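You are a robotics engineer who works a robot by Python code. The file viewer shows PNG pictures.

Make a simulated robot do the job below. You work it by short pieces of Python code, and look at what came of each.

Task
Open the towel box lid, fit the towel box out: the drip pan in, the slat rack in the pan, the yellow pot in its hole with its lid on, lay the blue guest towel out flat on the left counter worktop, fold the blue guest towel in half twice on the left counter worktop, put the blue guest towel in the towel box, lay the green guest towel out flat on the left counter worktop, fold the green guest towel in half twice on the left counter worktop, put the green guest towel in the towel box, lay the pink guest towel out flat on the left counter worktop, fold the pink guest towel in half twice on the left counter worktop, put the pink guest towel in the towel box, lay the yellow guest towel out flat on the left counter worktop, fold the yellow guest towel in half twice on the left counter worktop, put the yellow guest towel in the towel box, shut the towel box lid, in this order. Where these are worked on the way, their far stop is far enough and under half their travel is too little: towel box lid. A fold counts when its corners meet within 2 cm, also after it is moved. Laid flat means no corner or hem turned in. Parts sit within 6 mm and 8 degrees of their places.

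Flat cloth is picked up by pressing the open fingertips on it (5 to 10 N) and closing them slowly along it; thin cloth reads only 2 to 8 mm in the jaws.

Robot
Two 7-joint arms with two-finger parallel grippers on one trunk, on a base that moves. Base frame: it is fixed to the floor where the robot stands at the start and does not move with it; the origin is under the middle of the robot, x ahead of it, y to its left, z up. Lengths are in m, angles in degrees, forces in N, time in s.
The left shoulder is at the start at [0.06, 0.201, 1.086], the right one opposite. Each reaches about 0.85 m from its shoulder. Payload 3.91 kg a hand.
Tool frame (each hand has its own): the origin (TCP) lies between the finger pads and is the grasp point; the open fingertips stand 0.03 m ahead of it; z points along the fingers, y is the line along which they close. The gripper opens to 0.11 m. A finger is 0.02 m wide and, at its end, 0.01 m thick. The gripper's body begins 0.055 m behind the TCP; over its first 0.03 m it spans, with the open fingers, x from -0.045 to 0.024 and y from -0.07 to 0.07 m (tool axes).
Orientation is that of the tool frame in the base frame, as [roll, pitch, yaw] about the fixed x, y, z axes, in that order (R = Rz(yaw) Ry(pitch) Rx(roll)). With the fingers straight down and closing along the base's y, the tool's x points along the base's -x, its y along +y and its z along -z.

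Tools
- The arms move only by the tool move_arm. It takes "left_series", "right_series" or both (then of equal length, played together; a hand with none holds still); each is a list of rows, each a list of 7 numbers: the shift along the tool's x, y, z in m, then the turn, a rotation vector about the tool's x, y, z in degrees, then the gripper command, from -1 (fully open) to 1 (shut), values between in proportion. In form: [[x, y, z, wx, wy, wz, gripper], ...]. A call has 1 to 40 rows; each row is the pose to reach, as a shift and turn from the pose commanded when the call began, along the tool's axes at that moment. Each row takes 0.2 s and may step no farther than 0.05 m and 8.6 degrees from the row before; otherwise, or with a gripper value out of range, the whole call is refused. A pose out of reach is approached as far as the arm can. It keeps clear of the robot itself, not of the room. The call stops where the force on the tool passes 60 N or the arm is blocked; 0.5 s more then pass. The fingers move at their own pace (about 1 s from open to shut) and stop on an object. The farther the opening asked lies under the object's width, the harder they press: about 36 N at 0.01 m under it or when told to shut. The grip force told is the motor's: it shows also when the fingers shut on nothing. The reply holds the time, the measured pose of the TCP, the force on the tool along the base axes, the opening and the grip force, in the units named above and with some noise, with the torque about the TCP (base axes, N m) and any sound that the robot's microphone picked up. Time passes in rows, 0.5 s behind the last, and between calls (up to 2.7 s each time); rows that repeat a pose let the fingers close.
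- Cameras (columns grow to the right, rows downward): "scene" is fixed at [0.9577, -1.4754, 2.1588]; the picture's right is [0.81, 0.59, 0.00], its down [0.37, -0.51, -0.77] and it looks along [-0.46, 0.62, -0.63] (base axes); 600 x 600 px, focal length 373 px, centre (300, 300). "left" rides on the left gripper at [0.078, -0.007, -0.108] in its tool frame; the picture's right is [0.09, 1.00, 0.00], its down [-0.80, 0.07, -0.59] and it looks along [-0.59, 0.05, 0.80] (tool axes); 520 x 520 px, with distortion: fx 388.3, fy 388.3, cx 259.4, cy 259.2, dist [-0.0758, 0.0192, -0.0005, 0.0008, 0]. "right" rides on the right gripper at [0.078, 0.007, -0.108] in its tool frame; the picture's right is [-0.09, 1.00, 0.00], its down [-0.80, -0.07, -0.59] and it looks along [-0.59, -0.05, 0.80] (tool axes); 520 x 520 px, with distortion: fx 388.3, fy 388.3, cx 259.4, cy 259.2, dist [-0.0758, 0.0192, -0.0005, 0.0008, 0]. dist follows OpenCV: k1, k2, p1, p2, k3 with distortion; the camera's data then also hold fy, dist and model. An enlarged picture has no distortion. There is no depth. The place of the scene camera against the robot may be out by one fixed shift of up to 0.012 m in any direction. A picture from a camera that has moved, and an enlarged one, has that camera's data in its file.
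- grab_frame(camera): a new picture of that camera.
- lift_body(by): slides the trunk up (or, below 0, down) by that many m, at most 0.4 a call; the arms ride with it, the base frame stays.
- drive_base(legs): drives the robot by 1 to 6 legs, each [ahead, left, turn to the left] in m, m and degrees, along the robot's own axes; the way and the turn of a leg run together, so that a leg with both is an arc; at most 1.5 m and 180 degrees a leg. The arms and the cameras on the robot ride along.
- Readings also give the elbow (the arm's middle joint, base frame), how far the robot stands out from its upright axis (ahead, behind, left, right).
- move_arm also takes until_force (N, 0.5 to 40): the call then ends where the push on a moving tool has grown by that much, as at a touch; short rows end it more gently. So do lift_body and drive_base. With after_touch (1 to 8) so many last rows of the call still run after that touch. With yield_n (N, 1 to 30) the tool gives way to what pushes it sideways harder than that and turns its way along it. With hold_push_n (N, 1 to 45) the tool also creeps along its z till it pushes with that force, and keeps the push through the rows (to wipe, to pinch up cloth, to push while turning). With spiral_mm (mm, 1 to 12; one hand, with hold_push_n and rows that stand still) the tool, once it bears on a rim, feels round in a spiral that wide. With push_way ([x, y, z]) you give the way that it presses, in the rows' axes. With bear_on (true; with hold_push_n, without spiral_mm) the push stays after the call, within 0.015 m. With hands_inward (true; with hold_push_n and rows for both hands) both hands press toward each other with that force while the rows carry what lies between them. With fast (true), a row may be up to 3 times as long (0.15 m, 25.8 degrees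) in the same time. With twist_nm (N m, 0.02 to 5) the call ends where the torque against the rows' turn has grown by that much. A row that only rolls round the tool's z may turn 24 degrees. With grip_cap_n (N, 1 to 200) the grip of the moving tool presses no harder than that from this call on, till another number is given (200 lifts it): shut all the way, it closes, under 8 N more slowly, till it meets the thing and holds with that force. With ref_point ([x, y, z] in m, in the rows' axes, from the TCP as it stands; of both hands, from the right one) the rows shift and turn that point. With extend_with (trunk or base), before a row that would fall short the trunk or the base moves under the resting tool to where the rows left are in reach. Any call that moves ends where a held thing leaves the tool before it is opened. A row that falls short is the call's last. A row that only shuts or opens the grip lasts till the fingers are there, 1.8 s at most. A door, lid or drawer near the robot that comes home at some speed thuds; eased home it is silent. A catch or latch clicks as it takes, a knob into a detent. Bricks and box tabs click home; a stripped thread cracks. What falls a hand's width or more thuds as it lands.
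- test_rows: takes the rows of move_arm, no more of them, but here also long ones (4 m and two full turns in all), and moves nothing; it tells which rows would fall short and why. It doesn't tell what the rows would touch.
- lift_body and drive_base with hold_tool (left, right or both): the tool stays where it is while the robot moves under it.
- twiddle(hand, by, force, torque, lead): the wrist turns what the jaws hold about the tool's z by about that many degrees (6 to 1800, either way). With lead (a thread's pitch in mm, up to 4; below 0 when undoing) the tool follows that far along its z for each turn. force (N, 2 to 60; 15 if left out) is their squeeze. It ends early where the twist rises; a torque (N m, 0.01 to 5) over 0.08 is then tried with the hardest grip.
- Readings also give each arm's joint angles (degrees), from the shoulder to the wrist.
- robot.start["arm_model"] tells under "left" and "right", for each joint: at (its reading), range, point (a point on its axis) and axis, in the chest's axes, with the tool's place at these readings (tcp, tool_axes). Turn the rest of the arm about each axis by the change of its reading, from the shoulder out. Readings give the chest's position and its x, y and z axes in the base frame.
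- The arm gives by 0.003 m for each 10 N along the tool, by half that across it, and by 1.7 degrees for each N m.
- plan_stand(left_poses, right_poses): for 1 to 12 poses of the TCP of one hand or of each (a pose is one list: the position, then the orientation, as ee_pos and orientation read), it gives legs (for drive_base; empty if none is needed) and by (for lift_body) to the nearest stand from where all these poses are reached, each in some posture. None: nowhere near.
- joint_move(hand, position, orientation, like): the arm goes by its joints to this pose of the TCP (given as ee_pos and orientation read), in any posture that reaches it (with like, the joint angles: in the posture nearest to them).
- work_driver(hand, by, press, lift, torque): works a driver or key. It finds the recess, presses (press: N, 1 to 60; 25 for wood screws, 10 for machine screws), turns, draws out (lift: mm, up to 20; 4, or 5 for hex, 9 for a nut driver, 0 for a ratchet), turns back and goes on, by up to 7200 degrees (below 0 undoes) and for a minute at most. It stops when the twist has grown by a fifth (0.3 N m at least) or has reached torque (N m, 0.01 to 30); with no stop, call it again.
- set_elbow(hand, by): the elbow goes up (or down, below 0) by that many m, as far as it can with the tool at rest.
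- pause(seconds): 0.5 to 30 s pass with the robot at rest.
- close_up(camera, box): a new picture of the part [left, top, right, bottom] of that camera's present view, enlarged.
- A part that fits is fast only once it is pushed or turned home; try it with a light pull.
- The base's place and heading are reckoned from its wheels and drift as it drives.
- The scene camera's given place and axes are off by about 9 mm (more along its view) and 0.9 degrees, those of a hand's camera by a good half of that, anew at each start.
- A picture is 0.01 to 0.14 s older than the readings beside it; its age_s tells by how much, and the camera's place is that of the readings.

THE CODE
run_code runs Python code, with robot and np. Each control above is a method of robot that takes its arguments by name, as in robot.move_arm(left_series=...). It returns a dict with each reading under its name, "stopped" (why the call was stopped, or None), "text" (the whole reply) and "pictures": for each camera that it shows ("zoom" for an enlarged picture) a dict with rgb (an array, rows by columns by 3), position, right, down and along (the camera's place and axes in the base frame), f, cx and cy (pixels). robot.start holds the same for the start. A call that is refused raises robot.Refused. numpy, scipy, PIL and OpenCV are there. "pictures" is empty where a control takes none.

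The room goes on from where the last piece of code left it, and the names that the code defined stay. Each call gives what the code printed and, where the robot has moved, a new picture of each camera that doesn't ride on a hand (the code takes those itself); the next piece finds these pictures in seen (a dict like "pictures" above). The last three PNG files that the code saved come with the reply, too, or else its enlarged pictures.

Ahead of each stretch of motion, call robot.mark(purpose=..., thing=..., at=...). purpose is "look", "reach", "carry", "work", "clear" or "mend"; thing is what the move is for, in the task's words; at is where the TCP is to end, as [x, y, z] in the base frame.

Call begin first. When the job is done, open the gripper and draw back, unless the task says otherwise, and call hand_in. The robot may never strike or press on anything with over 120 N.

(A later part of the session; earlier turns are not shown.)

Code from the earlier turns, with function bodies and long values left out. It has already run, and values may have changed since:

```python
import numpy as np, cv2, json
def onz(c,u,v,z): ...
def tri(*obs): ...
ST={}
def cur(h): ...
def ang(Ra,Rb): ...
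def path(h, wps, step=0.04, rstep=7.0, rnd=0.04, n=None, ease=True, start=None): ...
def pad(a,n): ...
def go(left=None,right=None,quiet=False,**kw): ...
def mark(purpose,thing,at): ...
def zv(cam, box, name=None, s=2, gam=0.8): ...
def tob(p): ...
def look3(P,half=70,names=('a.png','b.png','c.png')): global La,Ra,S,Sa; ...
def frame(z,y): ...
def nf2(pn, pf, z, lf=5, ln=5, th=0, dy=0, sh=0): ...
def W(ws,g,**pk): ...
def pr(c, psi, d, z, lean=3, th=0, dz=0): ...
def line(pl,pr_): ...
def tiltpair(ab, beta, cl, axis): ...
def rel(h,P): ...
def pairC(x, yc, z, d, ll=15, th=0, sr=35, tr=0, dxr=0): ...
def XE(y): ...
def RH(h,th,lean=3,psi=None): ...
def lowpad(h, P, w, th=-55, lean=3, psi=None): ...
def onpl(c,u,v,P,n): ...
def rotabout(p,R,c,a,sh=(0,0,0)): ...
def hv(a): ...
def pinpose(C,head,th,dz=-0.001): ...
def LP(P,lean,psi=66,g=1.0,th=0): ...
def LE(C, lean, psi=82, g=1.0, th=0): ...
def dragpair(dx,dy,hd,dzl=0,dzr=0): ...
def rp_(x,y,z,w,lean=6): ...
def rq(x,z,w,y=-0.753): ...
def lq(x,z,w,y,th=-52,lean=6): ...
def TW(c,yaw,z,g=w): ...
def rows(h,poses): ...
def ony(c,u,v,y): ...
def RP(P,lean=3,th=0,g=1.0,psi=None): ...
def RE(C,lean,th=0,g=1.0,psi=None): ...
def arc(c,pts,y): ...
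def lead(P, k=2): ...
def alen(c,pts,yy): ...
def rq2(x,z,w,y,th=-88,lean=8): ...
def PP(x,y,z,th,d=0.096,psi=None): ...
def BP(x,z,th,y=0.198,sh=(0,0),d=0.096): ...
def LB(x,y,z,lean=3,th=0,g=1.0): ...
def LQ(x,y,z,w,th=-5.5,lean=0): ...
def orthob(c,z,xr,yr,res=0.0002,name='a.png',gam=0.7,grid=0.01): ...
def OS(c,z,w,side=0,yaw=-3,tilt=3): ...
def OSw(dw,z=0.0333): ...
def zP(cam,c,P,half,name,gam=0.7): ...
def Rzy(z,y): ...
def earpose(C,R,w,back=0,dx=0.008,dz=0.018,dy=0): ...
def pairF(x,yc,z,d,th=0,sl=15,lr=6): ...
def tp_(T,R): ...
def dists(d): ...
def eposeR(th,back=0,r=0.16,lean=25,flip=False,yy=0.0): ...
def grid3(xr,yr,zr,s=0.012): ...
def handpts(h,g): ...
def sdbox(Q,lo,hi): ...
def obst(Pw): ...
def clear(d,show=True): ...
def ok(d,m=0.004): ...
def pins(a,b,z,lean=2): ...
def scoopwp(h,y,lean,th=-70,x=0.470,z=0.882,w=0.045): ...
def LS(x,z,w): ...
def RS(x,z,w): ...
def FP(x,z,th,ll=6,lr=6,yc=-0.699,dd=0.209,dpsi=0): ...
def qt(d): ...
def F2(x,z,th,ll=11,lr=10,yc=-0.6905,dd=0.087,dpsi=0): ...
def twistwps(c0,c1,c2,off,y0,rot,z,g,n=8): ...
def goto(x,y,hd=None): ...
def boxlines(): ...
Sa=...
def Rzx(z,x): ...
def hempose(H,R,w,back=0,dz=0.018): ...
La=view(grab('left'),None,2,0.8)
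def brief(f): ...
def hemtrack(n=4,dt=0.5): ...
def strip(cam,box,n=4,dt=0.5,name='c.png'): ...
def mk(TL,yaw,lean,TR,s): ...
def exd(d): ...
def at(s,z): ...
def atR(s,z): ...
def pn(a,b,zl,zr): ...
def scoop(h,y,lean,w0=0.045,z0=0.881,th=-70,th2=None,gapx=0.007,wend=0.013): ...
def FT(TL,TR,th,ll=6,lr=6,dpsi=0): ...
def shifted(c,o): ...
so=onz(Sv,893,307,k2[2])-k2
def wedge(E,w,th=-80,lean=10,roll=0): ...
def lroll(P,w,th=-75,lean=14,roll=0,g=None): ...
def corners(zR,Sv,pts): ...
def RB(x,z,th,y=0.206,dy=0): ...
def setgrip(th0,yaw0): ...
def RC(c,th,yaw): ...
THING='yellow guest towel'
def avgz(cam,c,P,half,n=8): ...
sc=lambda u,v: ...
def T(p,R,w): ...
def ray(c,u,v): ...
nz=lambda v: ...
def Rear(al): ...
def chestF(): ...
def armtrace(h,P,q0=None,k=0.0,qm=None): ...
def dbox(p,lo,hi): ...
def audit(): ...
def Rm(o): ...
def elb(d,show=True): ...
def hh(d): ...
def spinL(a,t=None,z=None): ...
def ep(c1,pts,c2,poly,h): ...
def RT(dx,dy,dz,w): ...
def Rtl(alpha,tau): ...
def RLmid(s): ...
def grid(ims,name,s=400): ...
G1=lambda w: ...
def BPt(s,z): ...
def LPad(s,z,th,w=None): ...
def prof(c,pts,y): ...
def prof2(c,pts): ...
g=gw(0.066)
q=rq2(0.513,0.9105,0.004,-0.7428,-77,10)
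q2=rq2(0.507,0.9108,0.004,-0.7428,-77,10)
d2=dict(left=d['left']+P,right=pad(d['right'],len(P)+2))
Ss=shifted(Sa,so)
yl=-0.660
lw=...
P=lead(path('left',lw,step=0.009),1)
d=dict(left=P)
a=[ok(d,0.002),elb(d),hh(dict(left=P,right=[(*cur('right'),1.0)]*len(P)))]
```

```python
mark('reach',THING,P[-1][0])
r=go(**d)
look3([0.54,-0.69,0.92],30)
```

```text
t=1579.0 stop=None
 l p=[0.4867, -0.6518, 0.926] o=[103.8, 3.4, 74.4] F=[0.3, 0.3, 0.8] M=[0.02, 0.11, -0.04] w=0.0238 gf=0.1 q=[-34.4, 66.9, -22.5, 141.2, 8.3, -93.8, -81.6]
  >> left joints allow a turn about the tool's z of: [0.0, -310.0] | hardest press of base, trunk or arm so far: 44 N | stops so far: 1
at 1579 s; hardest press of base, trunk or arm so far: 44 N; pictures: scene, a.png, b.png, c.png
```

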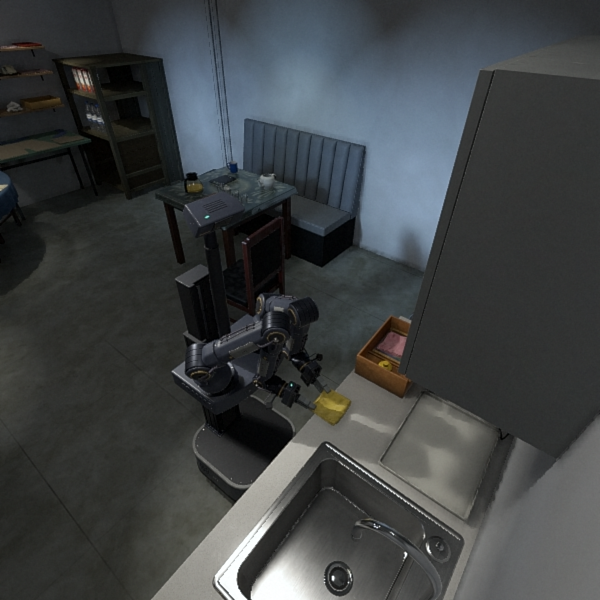

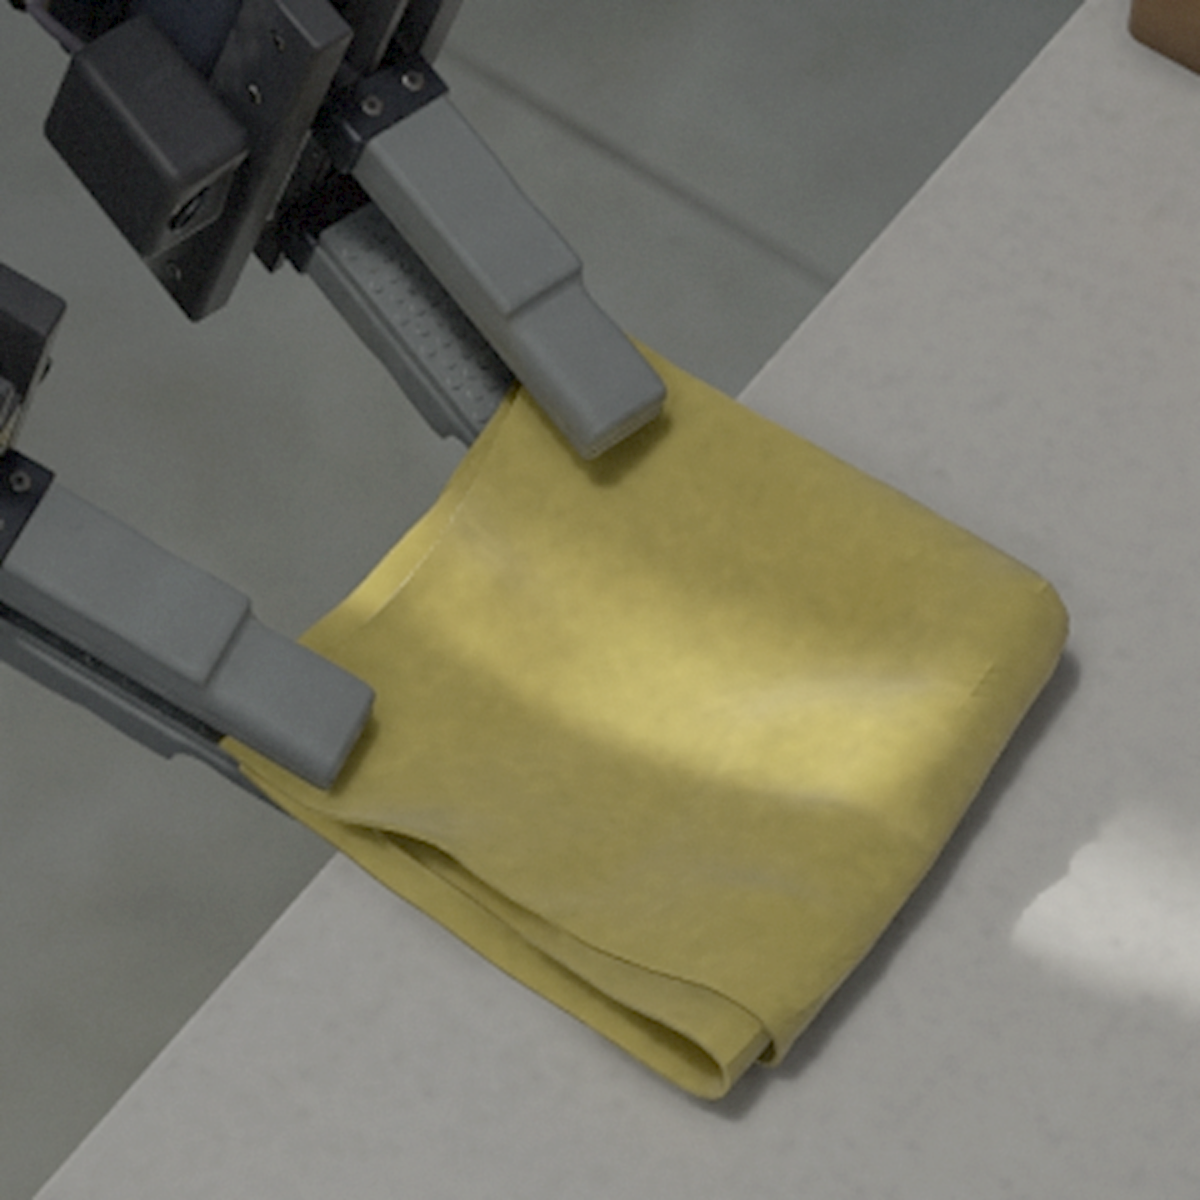

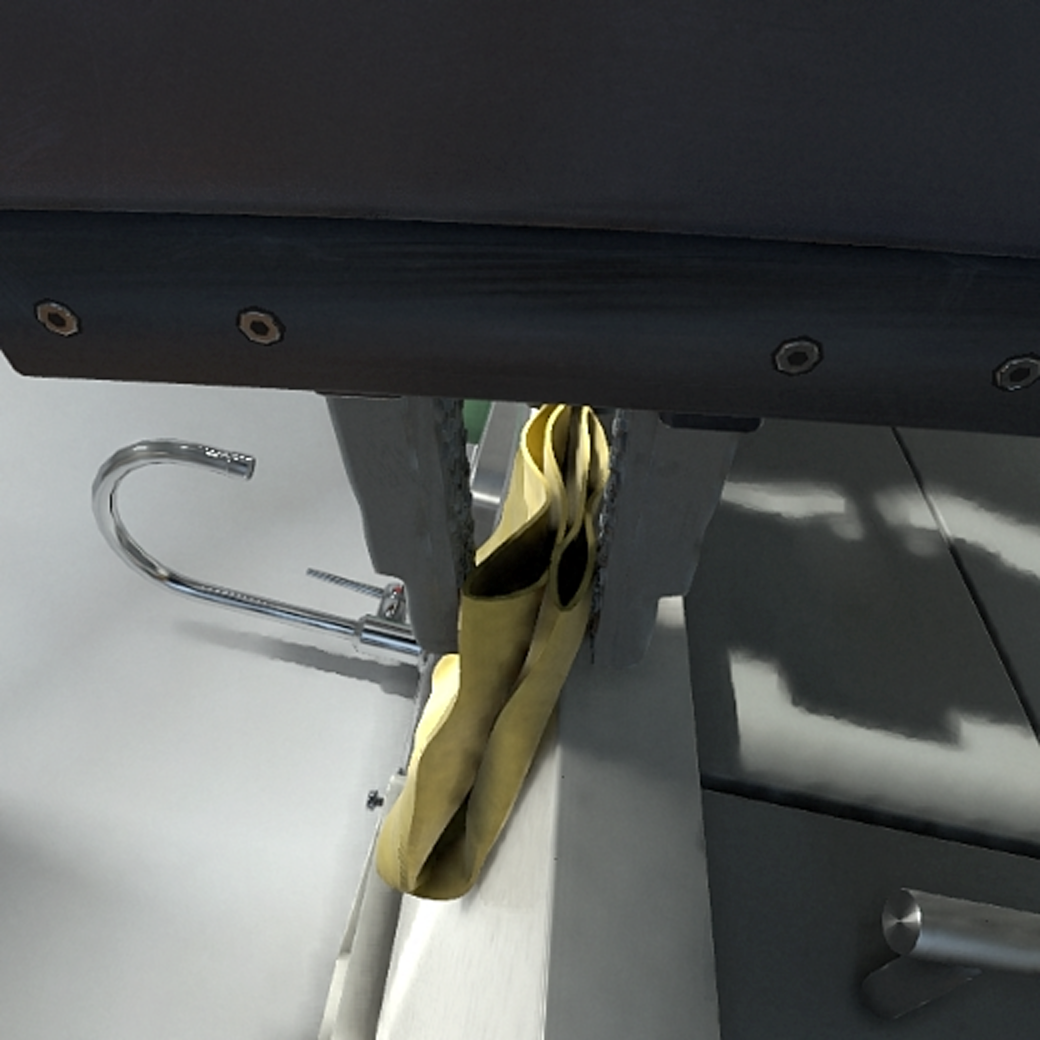

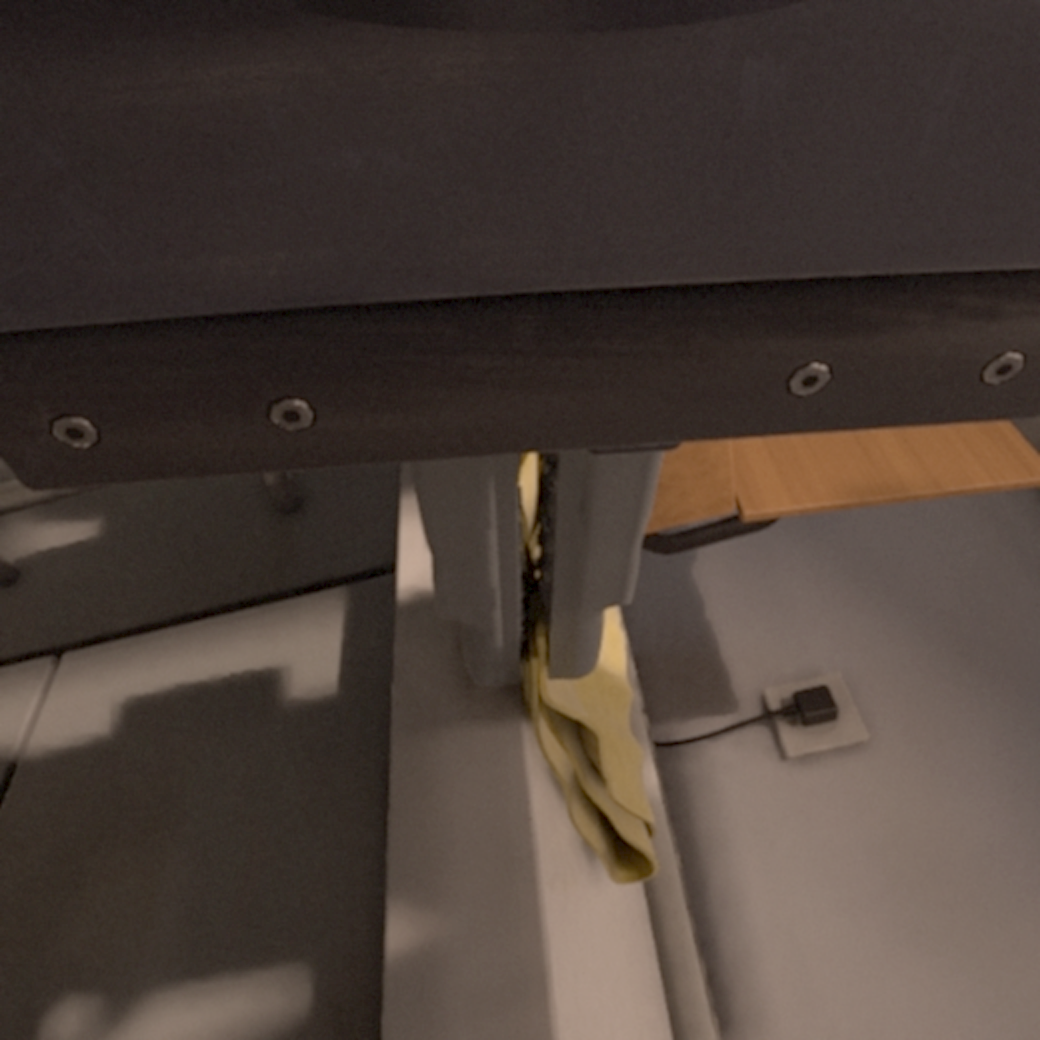

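```python
q=lowpad('left',[0.5125,-0.6595,0.9118],0.004,-76,14)
mark('work',THING,q[0])
r=go(left=[(q[0],q[1],1.0)]*3)
look3([0.54,-0.69,0.92],30)
for h in ('left','right'):
    p,R=cur(h); print(h,(p+0.03*R[:,2]).round(4),R[:,2].round(3))
```

```text
t=1579.9 stop=None
 l p=[0.4857, -0.6515, 0.9204] o=[103.6, 3.0, 74.4] F=[0.5, 0.3, 1.2] M=[0.02, 0.08, -0.05] w=0.0050 gf=4.9 q=[-34.0, 68.6, -22.2, 140.7, 8.7, -95.2, -81.5]
  >> left joints allow a turn about the tool's z of: [0.0, -310.0] | hardest press of base, trunk or arm so far: 44 N | stops so far: 1
left [ 0.513  -0.6595  0.9137] [ 0.931 -0.279 -0.235]
right [ 0.5074 -0.7428  0.9127] [ 0.966  0.136 -0.222]
at 1580 s; hardest press of base, trunk or arm so far: 44 N; pictures: scene, a.png, b.png, c.png
```

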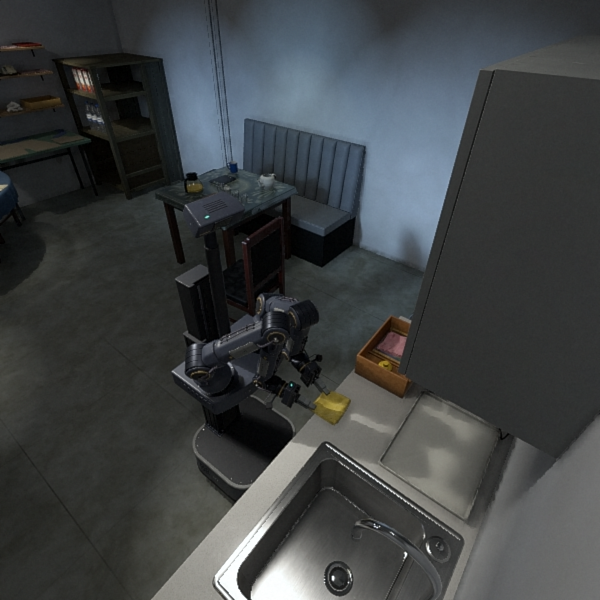

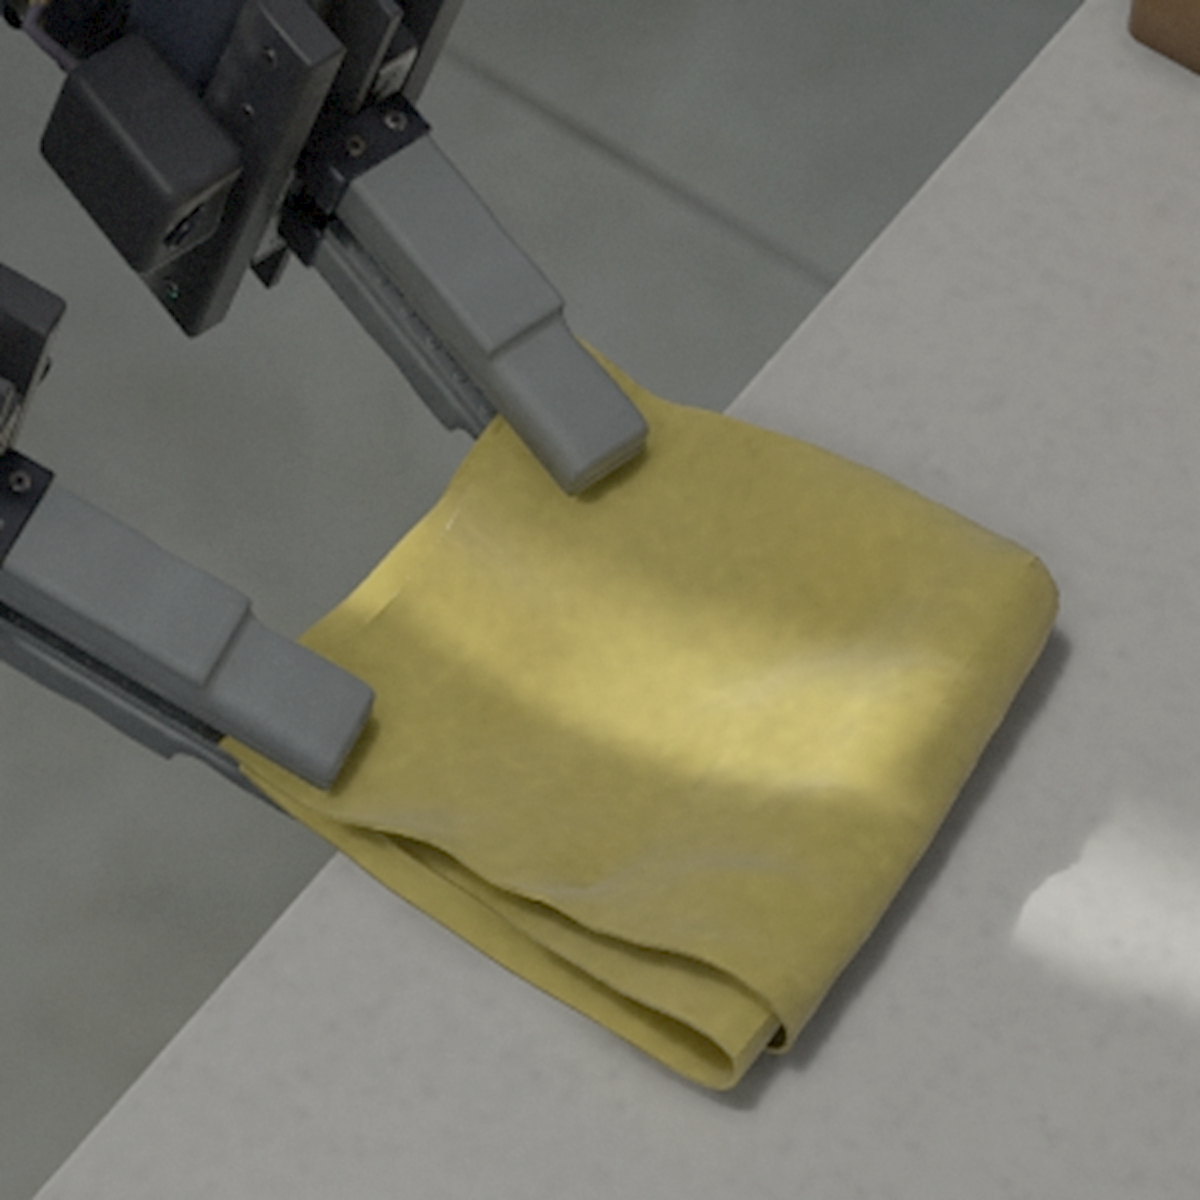

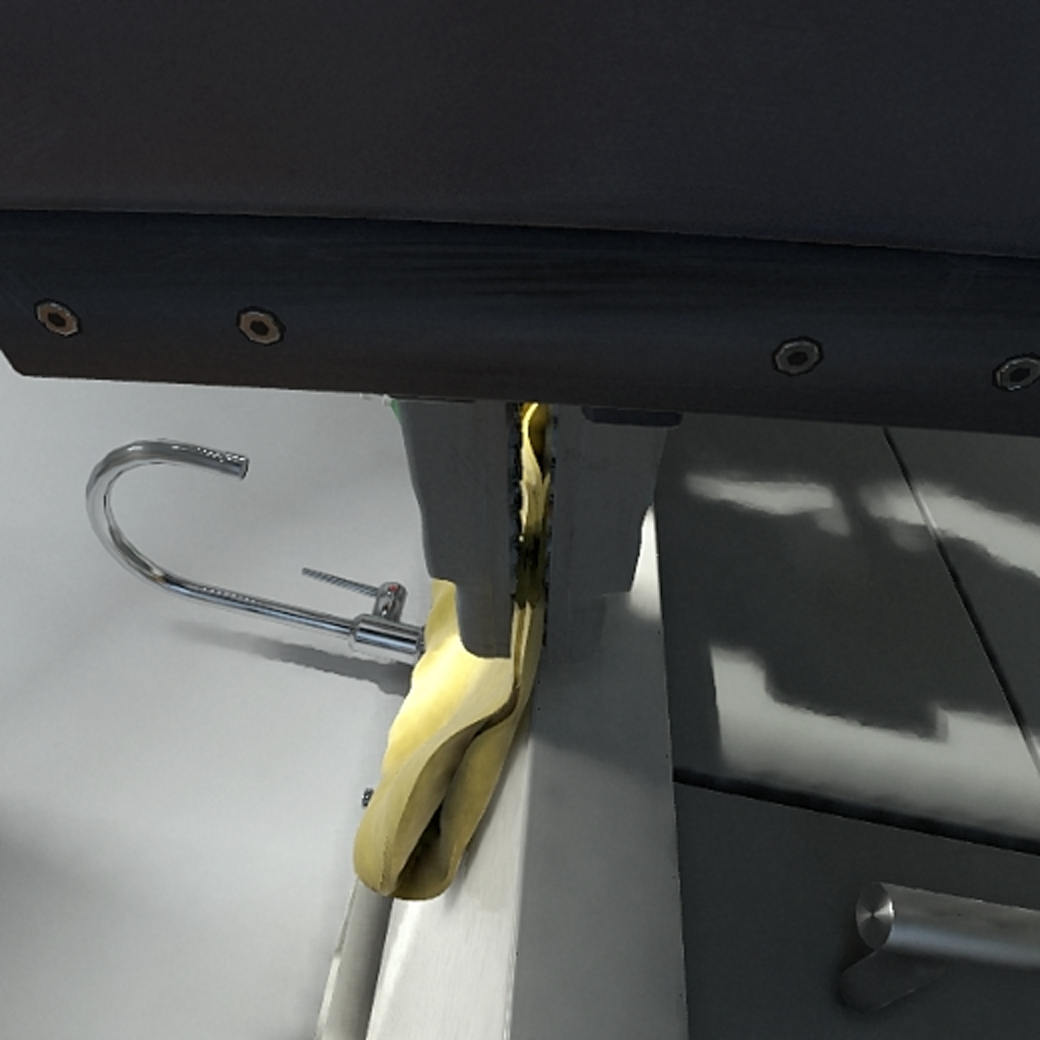

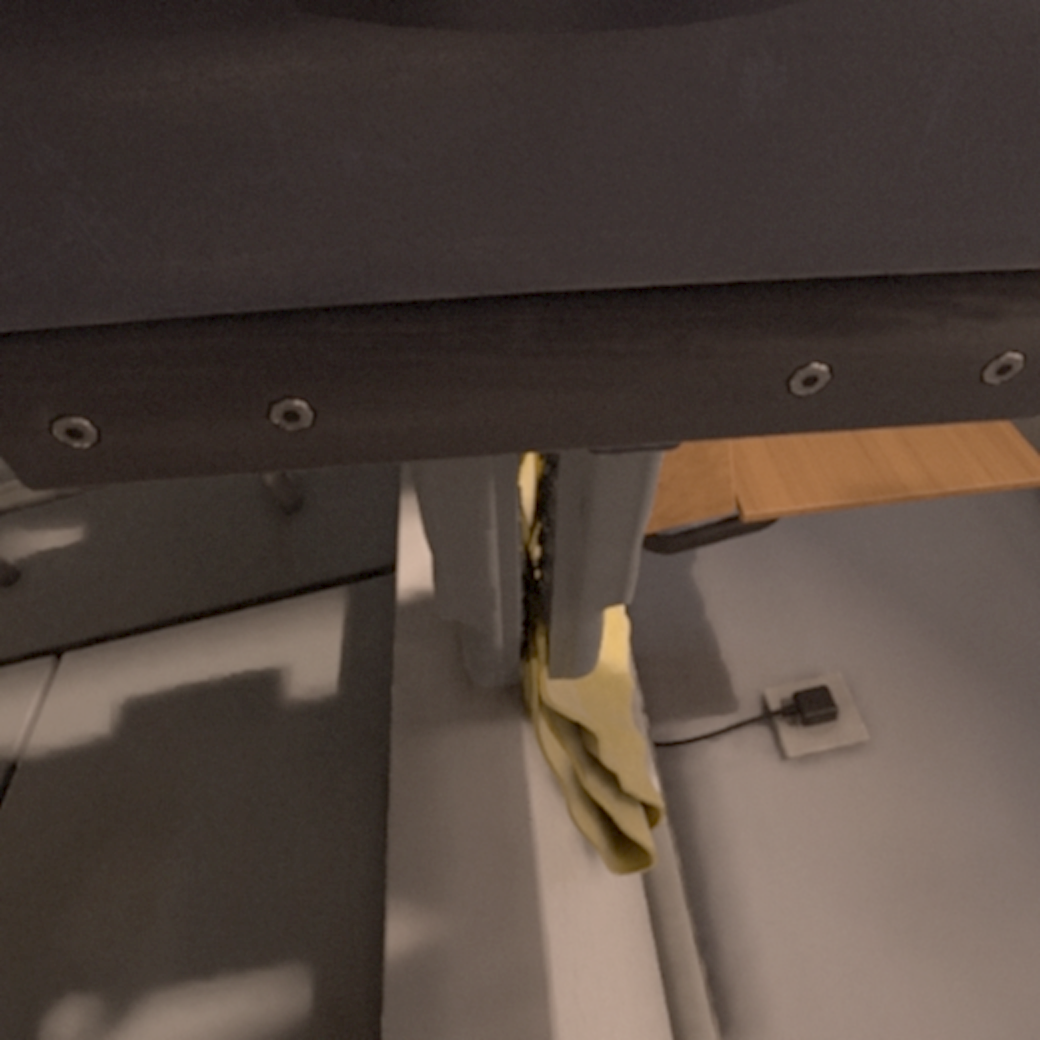

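```python
Ss=shifted(Sa,so)
A=onz(Ss,790,1045,0.92);B=onz(Ss,1058,610,0.92); print(A,B,np.degrees(np.arctan2(-(B-A)[0],(B-A)[1])))
K0=onz(Ss,238,770,0.914);K1=onz(Ss,725,1088,0.912); print(K0,K1,np.degrees(np.arctan2((K1-K0)[1],(K1-K0)[0])))
print(onz(Ss,220,740,0.916),onz(Ss,585,342,0.917),onz(Ss,1035,560,0.935))
setgrip(-76.5,-0.5)
cL=cur('left')[0]+0.03*cur('left')[1][:,2]; cR=cur('right')[0]+0.03*cur('right')[1][:,2]; cm=(cL+cR)/2; print(cm)
w=RC(cm,-76.5,-0.5)
print(np.round(w[0][0]-cur('left')[0],4),np.round(w[1][0]-cur('right')[0],4),ang(w[0][1],cur('left')[1]) if callable(ang) else '')
ws=[RC([0.520,-0.699,0.955],-68,-0.5),RC([0.548,-0.692,1.03],-45,-0.8),RC([0.56,-0.665,1.16],-22,-1.0)]
d=W(ws,1.0,step=0.03)
a=[ok(d),elb(d),hh(d)]; print(a,len(d['left']))
```

```text
[ 0.613  -0.7531  0.92  ] [ 0.6048 -0.6405  0.92  ] 4.171227515395702
[ 0.4945 -0.7622  0.914 ] [ 0.6059 -0.7633  0.912 ] -0.5908576430352463
[ 0.4886 -0.7599  0.916 ] [ 0.4944 -0.6397  0.917 ] [ 0.5996 -0.6432  0.935 ]
c0 [ 0.5102 -0.7012  0.9132]
[ 0.5102 -0.7012  0.9132]
[0. 0. 0.] [0. 0. 0.] 9.230653316518504e-16
clearance mm: l fingers-counter 14 (row 0), r fingers-counter 16 (row 0)
right hand would fall short: row 6, 7, 8, 9, 10, 11 (row 6: joint 7 at its end (1 is at the shoulder); short by 0.007 m and 1.0 degrees; another posture of the arm reaches the last pose; with extend_with the robot looks for a place from which the rows are in reach)
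left arm clear 181 mm (counter, row 0) q end [-44.  15. -32.  91.  -1.  57. -81.] elbow [array([ 0.18, -0.5 ,  1.42]), array([ 0.19, -0.47,  1.42])]
right arm clear 193 mm (counter, row 0) q end [   4.   57.   89.   81.   98.  -98. -172.] elbow [array([ 0.39, -1.01,  1.25]), array([ 0.39, -1.01,  1.25])]
hands apart 30 mm (row 5)
[False, np.True_, np.True_] 11
at 1580 s; hardest press of base, trunk or arm so far: 44 N; pictures: scene
```

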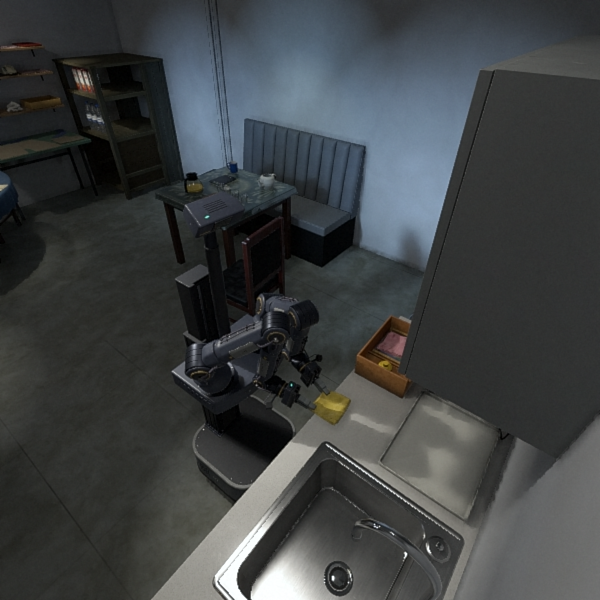

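```python
import io, contextlib
def okq(d,m=0.004):
    b=io.StringIO()
    with contextlib.redirect_stdout(b): r=ok(d,m)
    return r,b.getvalue()
V={'A':[([0.523,-0.696,0.955],-66),([0.552,-0.69,1.03],-40),([0.56,-0.665,1.16],-22)],
'B':[([0.523,-0.700,0.955],-64),([0.552,-0.70,1.02],-32),([0.56,-0.665,1.16],-22)],
'C':[([0.523,-0.690,0.955],-66),([0.552,-0.675,1.03],-40),([0.56,-0.665,1.16],-22)],
'D':[([0.523,-0.705,0.955],-66),([0.552,-0.71,1.03],-40),([0.56,-0.68,1.16],-22)],
'E':[([0.52,-0.699,0.95],-60),([0.54,-0.695,1.0],-30),([0.555,-0.685,1.07],-20),([0.56,-0.665,1.16],-22)]}
for k,v in V.items():
    for st in (0.03,0.018):
        d=W([RC(c,th,-0.8) for c,th in v],1.0,step=st)
        r,t=okq(d); print(k,st,len(d['left']),r,t.split('\n')[1][:150])
```

```text
A 0.03 12 False right hand would fall short: row 7, 8, 9, 10, 11, 12 (row 7: joint 7 at its end (1 is at the shoulder); short by 0.026 m and 4.0 degrees; another post
A 0.018 18 False right hand would fall short: row 9, 10, 11, 12, 13, 14, 15, 16, 17, 18 (row 9: joint 7 at its end (1 is at the shoulder); short by 0.006 m and 2.0 deg
B 0.03 13 False right hand would fall short: row 7, 8, 9, 10, 11, 12, 13 (row 7: joint 7 at its end (1 is at the shoulder); short by 0.018 m and 7.0 degrees; another 
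B 0.018 18 False right hand would fall short: row 8, 9, 10, 11, 12, 13, 14, 15, 16, 17, 18 (row 8: joint 7 at its end (1 is at the shoulder); short by 0.012 m and 4.0 
C 0.03 12 False right hand would fall short: row 7, 8, 9, 10, 11, 12 (row 7: joint 7 at its end (1 is at the shoulder); short by 0.024 m and 4.0 degrees; another post
C 0.018 18 False right hand would fall short: row 9, 10, 11, 12, 13, 14, 15, 16, 17, 18 (row 9: joint 7 at its end (1 is at the shoulder); short by 0.004 m and 1.0 deg
D 0.03 12 False right hand would fall short: row 6, 7, 8, 9, 10, 11, 12 (row 6: joint 7 at its end (1 is at the shoulder); short by 0.004 m and 1.0 degrees; another p
D 0.018 18 False right hand would fall short: row 9, 10, 11, 12, 13, 14, 15, 16, 17, 18 (row 9: joint 7 at its end (1 is at the shoulder); short by 0.007 m and 2.0 deg
E 0.03 14 False right hand would fall short: row 7, 8, 9, 10, 11, 12, 13, 14 (row 7: joint 7 at its end (1 is at the shoulder); short by 0.012 m and 5.0 degrees; anot
E 0.018 18 False right hand would fall short: row 7, 8, 9, 10, 11, 12, 13, 14, 15, 16, 17, 18 (row 7: joint 7 at its end (1 is at the shoulder); short by 0.007 m and 3
at 1580 s; hardest press of base, trunk or arm so far: 44 N; pictures: scene
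```

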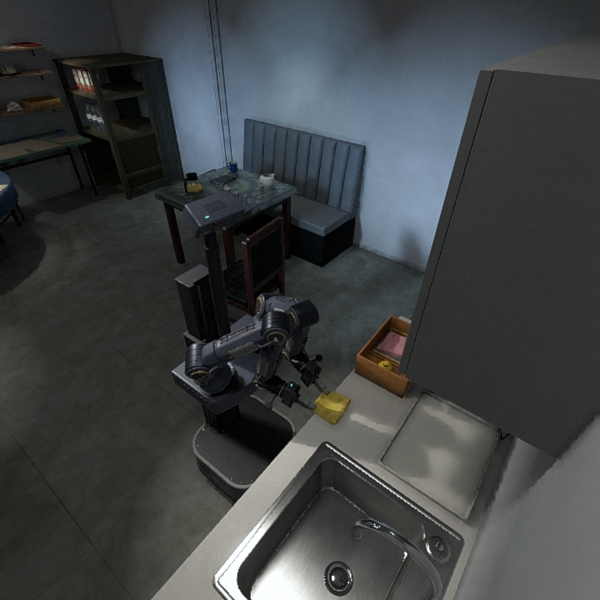

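```python
for yw in (-12,-6,6,12):
    for dy in (0.0,0.03,-0.03):
        v=[([0.523,-0.699+dy/3,0.955],-66,yw/2),([0.552,-0.695+dy,1.03],-40,yw),([0.56,-0.665,1.16],-22,-1)]
        d=W([RC(c,th,y_) for c,th,y_ in v],1.0,step=0.025)
        r,t=okq(d); print(yw,dy,len(d['left']),r,t.split('\n')[1][:110])
```

```text
-12 0.0 13 False right hand would fall short: row 8, 9, 10, 11, 12, 13 (row 8: joint 7 at its end (1 is at the shoulder); short
-12 0.03 13 False right hand would fall short: row 8, 9, 10, 11, 12, 13 (row 8: joint 7 at its end (1 is at the shoulder); short
-12 -0.03 13 False right hand would fall short: row 7, 8, 9, 10, 11, 12, 13 (row 7: joint 7 at its end (1 is at the shoulder); sh
-6 0.0 13 False right hand would fall short: row 7, 8, 9, 10, 11, 12, 13 (row 7: joint 7 at its end (1 is at the shoulder); sh
-6 0.03 13 False right hand would fall short: row 7, 8, 9, 10, 11, 12, 13 (row 7: joint 7 at its end (1 is at the shoulder); sh
-6 -0.03 14 False right hand would fall short: row 7, 8, 9, 10, 11, 12, 13, 14 (row 7: joint 7 at its end (1 is at the shoulder)
6 0.0 13 True every row is in reach
6 0.03 13 True every row is in reach
6 -0.03 14 True every row is in reach
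12 0.0 13 True every row is in reach
12 0.03 13 True every row is in reach
12 -0.03 14 True every row is in reach
at 1580 s; hardest press of base, trunk or arm so far: 44 N; pictures: scene
```

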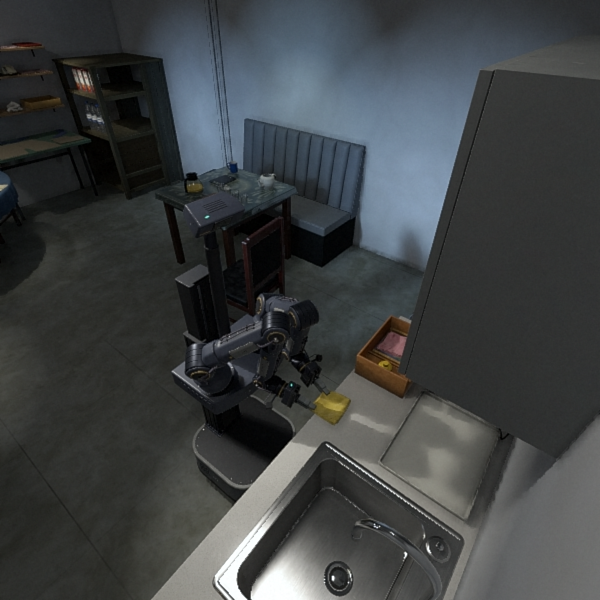

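```python
v=[([0.523,-0.696,0.955],-67,4.5),([0.552,-0.685,1.03],-41,9),([0.558,-0.672,1.10],-28,5),([0.56,-0.665,1.17],-22,-1)]
d=W([RC(c,th,y_) for c,th,y_ in v],1.0,step=0.025)
a=[ok(d),elb(d),hh(d)]; print(a,len(d['left']))
if all(a):
    mark('carry',THING,d['right'][-1][0])
    r=go(**d)
    look3([0.60,-0.55,1.05],80)
```

```text
clearance mm: l fingers-counter 13 (row 0), r fingers-counter 12 (row 0)
every row is in reach
left arm clear 182 mm (counter, row 0) q end [-56.  17. -47.  89.   5.  59. -85.] elbow [array([ 0.17, -0.57,  1.42]), array([ 0.18, -0.49,  1.42])]
right arm clear 190 mm (counter, row 0) q end [-68.  33. -46.  79.   4.  61. -67.] elbow [array([ 0.16, -0.76,  1.38]), array([ 0.18, -0.86,  1.41])]
hands apart 30 mm (row 1)
[True, np.True_, np.True_] 14
t=1583.4 stop=None
 l p=[0.5527, -0.615, 1.1953] o=[157.8, 14.4, 82.9] F=[0.2, 0.0, 1.0] M=[0.03, 0.04, 0.01] w=0.0050 gf=4.7 q=[-73.9, 31.5, -81.1, 89.3, 30.6, 64.8, -104.0]
 r p=[0.546, -0.7101, 1.2] o=[-157.0, 7.8, -88.1] F=[0.6, 0.4, -0.5] M=[-0.05, 0.05, 0.01] w=0.0040 gf=36.5 q=[-81.6, 50.1, -80.8, 79.5, 36.4, 68.4, -88.3]
  >> left joints allow a turn about the tool's z of: [80.0, -50.0] | right joints allow a turn about the tool's z of: [160.0, -110.0] | hardest press of base, trunk or arm so far: 44 N | stops so far: 1
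at 1584 s; hardest press of base, trunk or arm so far: 44 N; pictures: scene, a.png, b.png, c.png
```

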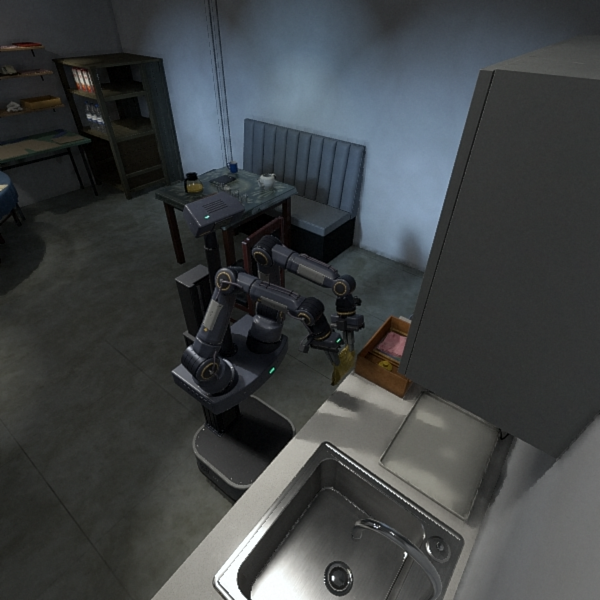

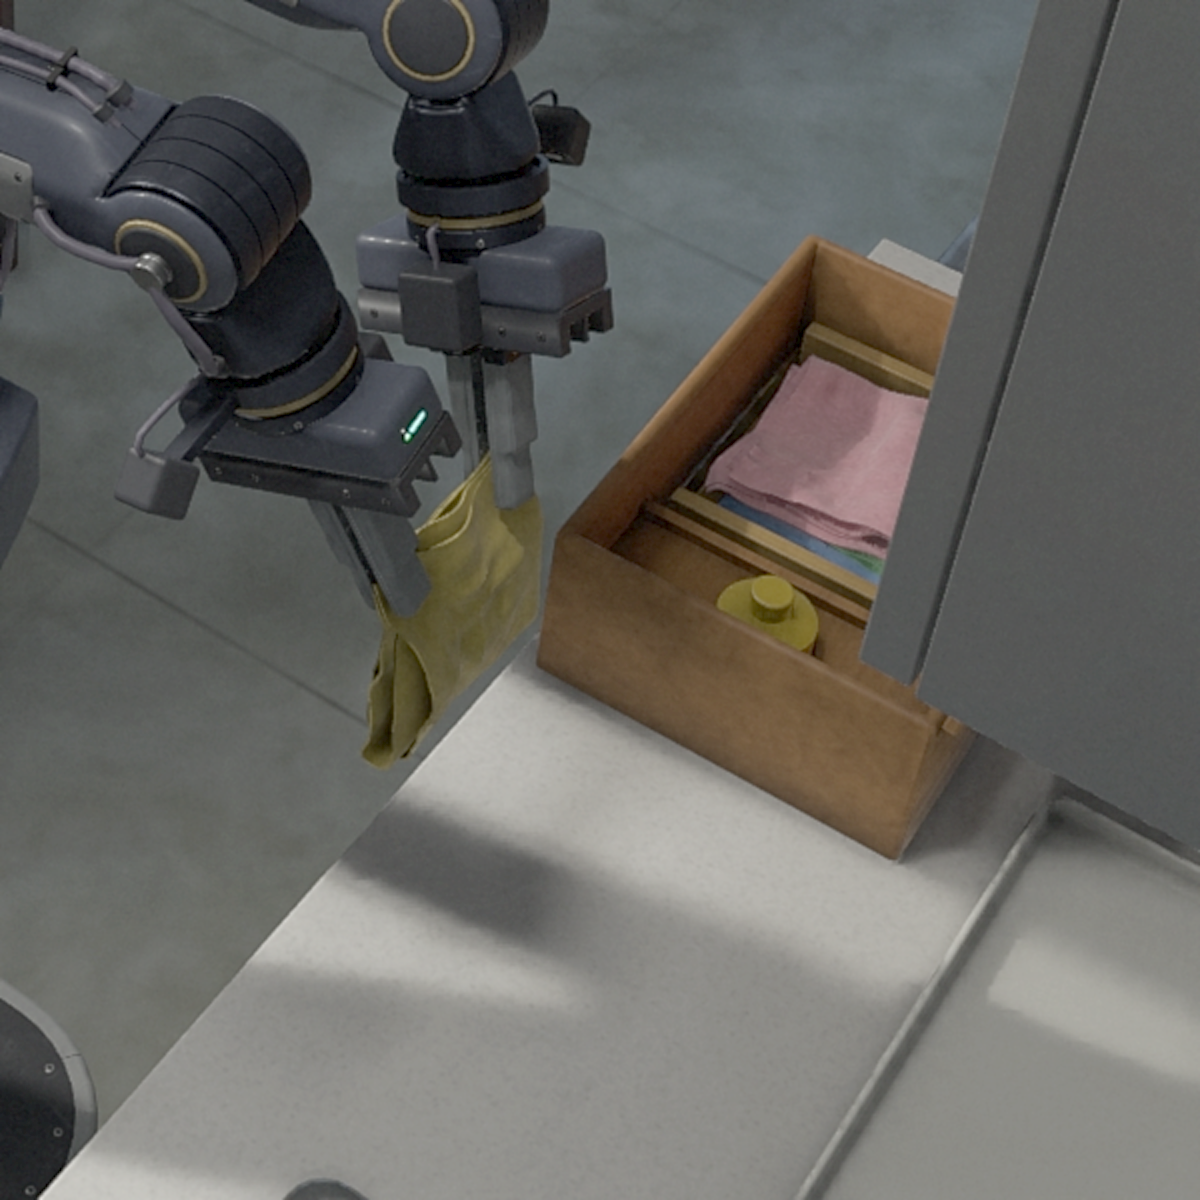

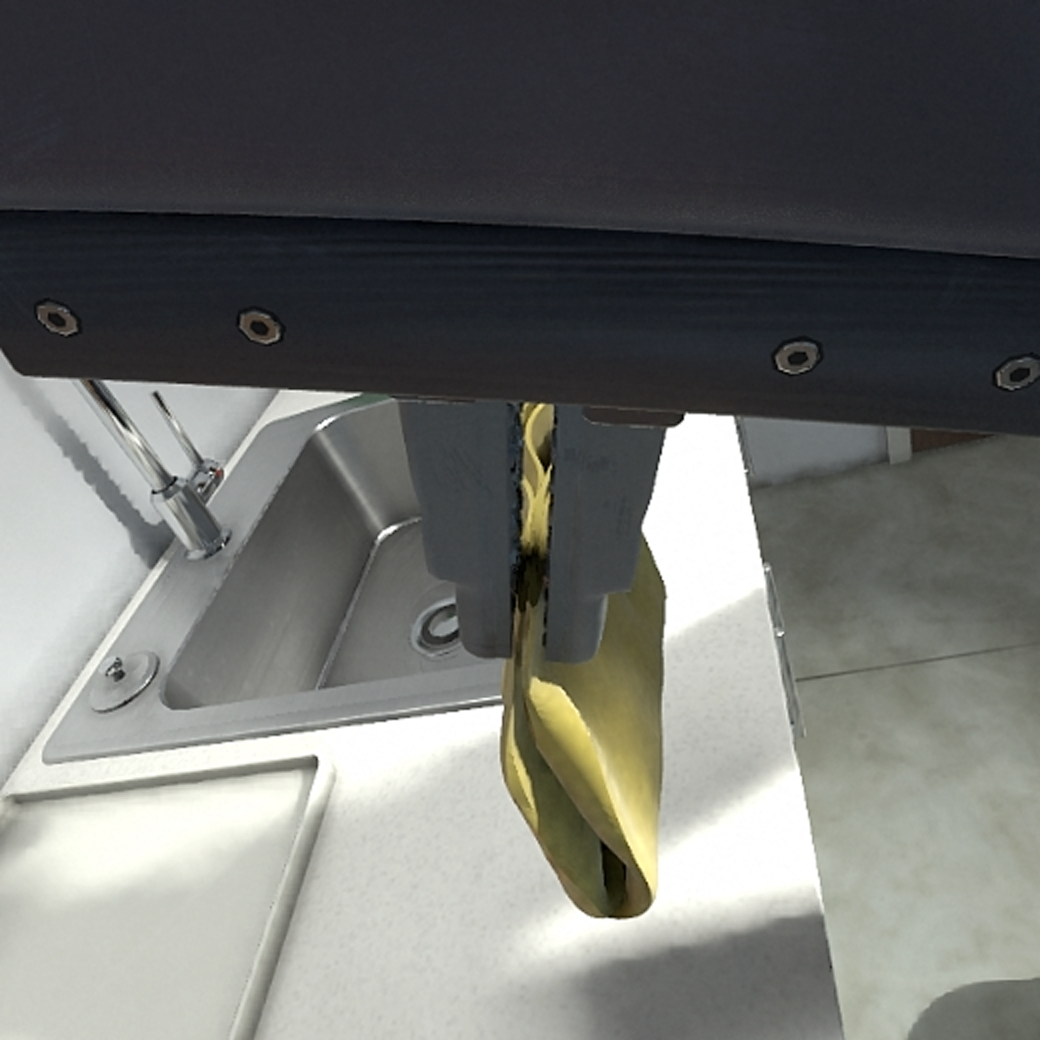

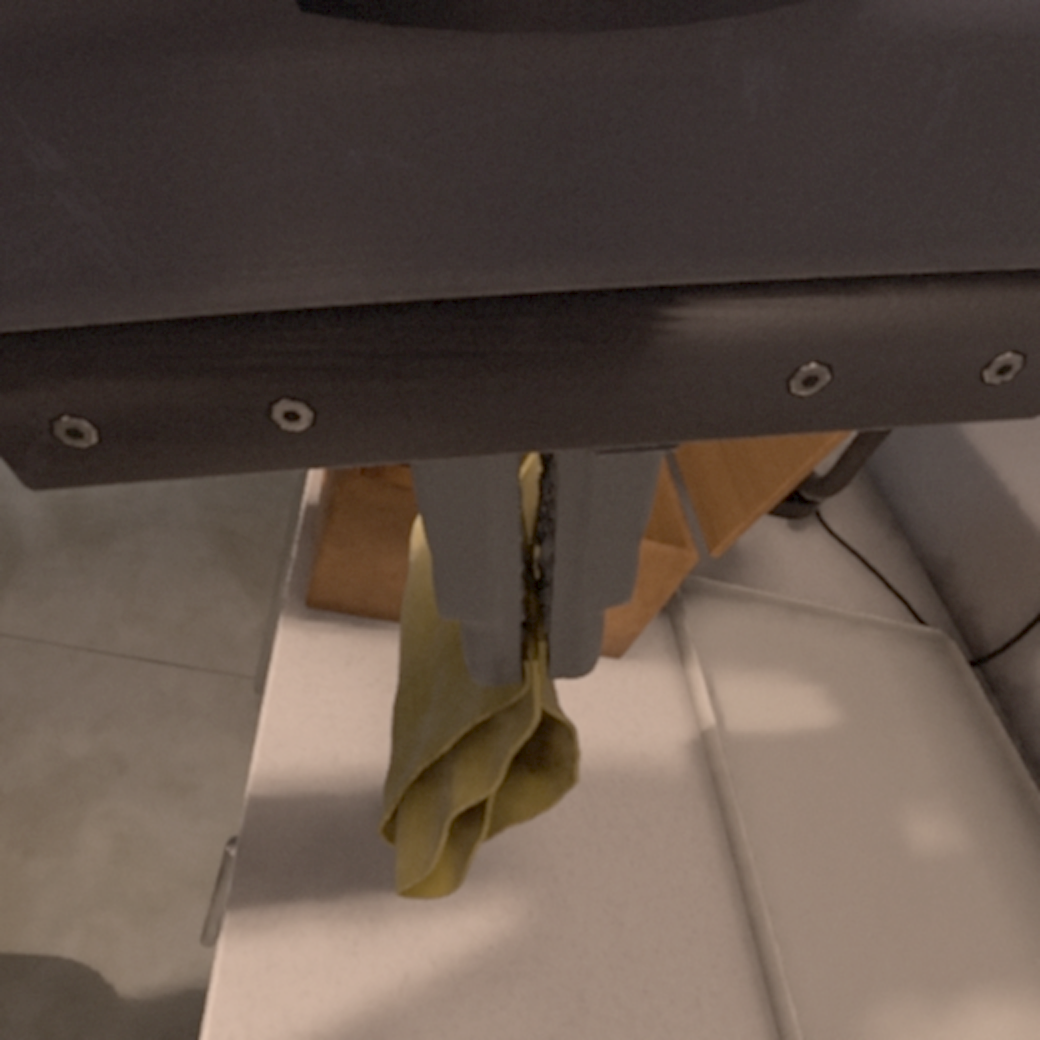

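```python
print(ST['robot x, y, heading'])
sh=np.array([0.219-0.0552,-0.611+0.7167,0])
dd_={h:[(cur(h)[0]+sh*k/8,cur(h)[1],1.0) for k in range(1,9)] for h in ('left','right')}
r_,t=okq(dd_,0.01); print(t[:300])
zv('right',[400,560,680,840],'a.png',2,0.6)
```

```text
[0.0551, -0.7167, -1.8]
clearance mm: all over 25
right hand would fall short: row 8 (row 8: joint 4 at its end (1 is at the shoulder); short by 0.018 m and 0.0 degrees; the last pose is in reach with the trunk moved by 0.05 m; with extend_with the robot looks for a place from which the rows are in reach)
at 1584 s; hardest press of base, trunk or arm so far: 44 N; pictures: scene, a.png
```

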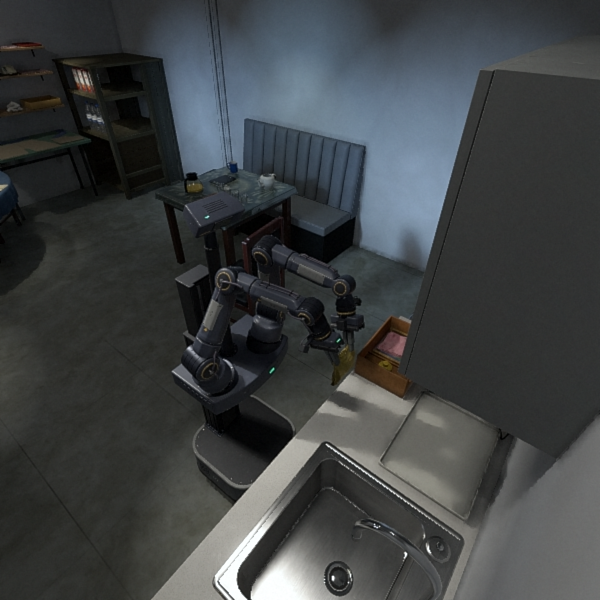

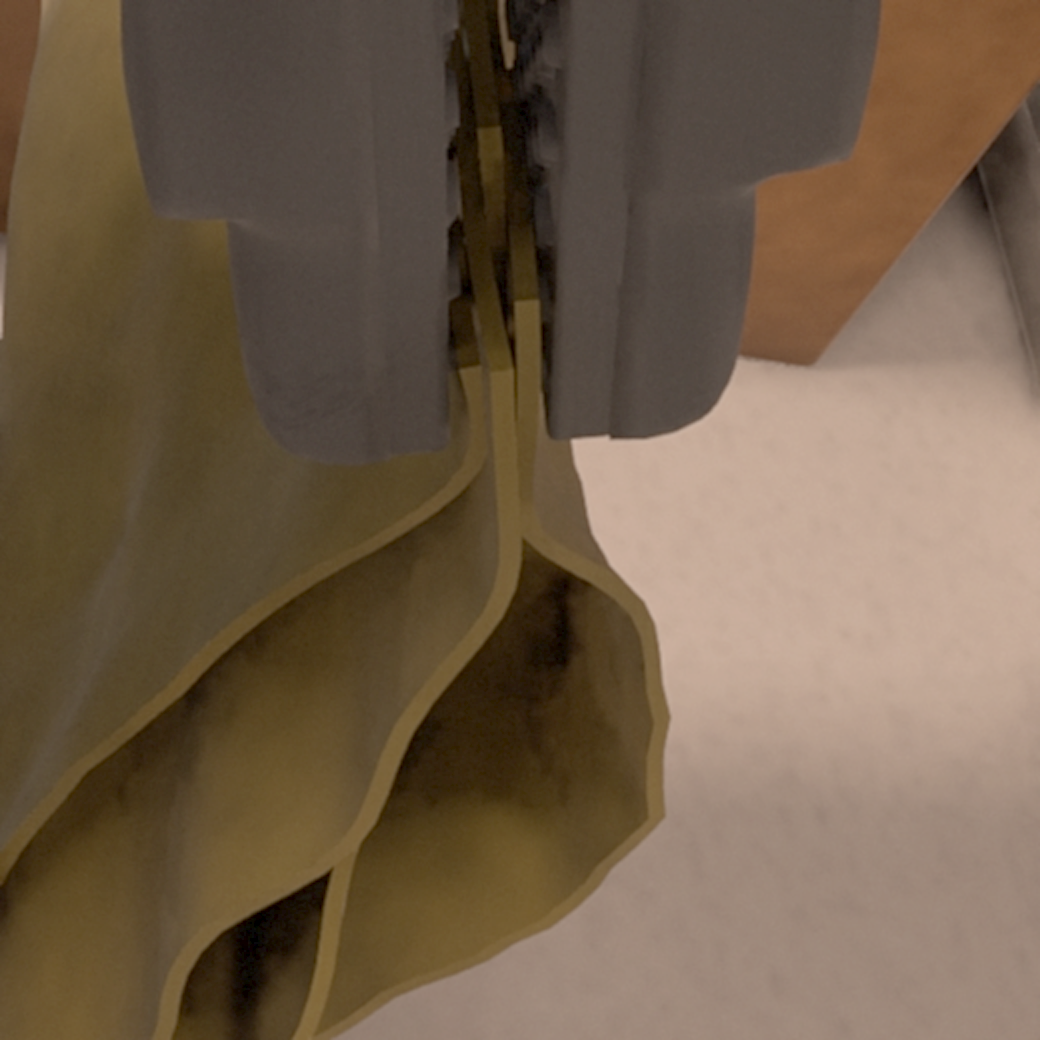

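```python
mark('carry',THING,cur('right')[0]+sh)
r=goto(0.219,-0.611)
print(ST['robot x, y, heading'])
for h in ('left','right'):
    p,R=cur(h); print(h,(p+0.03*R[:,2]).round(4),tob(p+0.03*R[:,2]).round(4))
look3([0.66,-0.45,1.02],80)
```

```text
t=1585.4 stop=None
 l p=[0.7147, -0.5102, 1.1946] o=[157.8, 14.4, 82.9] F=[0.3, 0.2, 0.8] M=[0.01, 0.03, 0.0] w=0.0050 gf=4.4 q=[-73.9, 31.6, -81.1, 89.3, 30.7, 64.7, -104.0]
 r p=[0.708, -0.6055, 1.1989] o=[-157.2, 7.6, -88.1] F=[0.4, 0.4, 0.1] M=[-0.06, 0.04, 0.01] w=0.0040 gf=35.6 q=[-81.4, 50.2, -80.7, 79.3, 36.4, 68.7, -88.3]
  >> hardest press of base, trunk or arm so far: 44 N | stops so far: 1
[0.2165, -0.6154, -2.1] [0.53, 0.29, 0.29, 0.29] [0.2201, -0.6136, 1.0864]
[0.2165, -0.6154, -2.1]
left [ 0.7251 -0.5185  1.1677] [ 0.1795 -0.0197  0.2603]
right [ 0.7195 -0.6015  1.1715] [ 0.1754 -0.1028  0.2641]
at 1587 s; hardest press of base, trunk or arm so far: 44 N; pictures: scene, a.png, b.png, c.png
```

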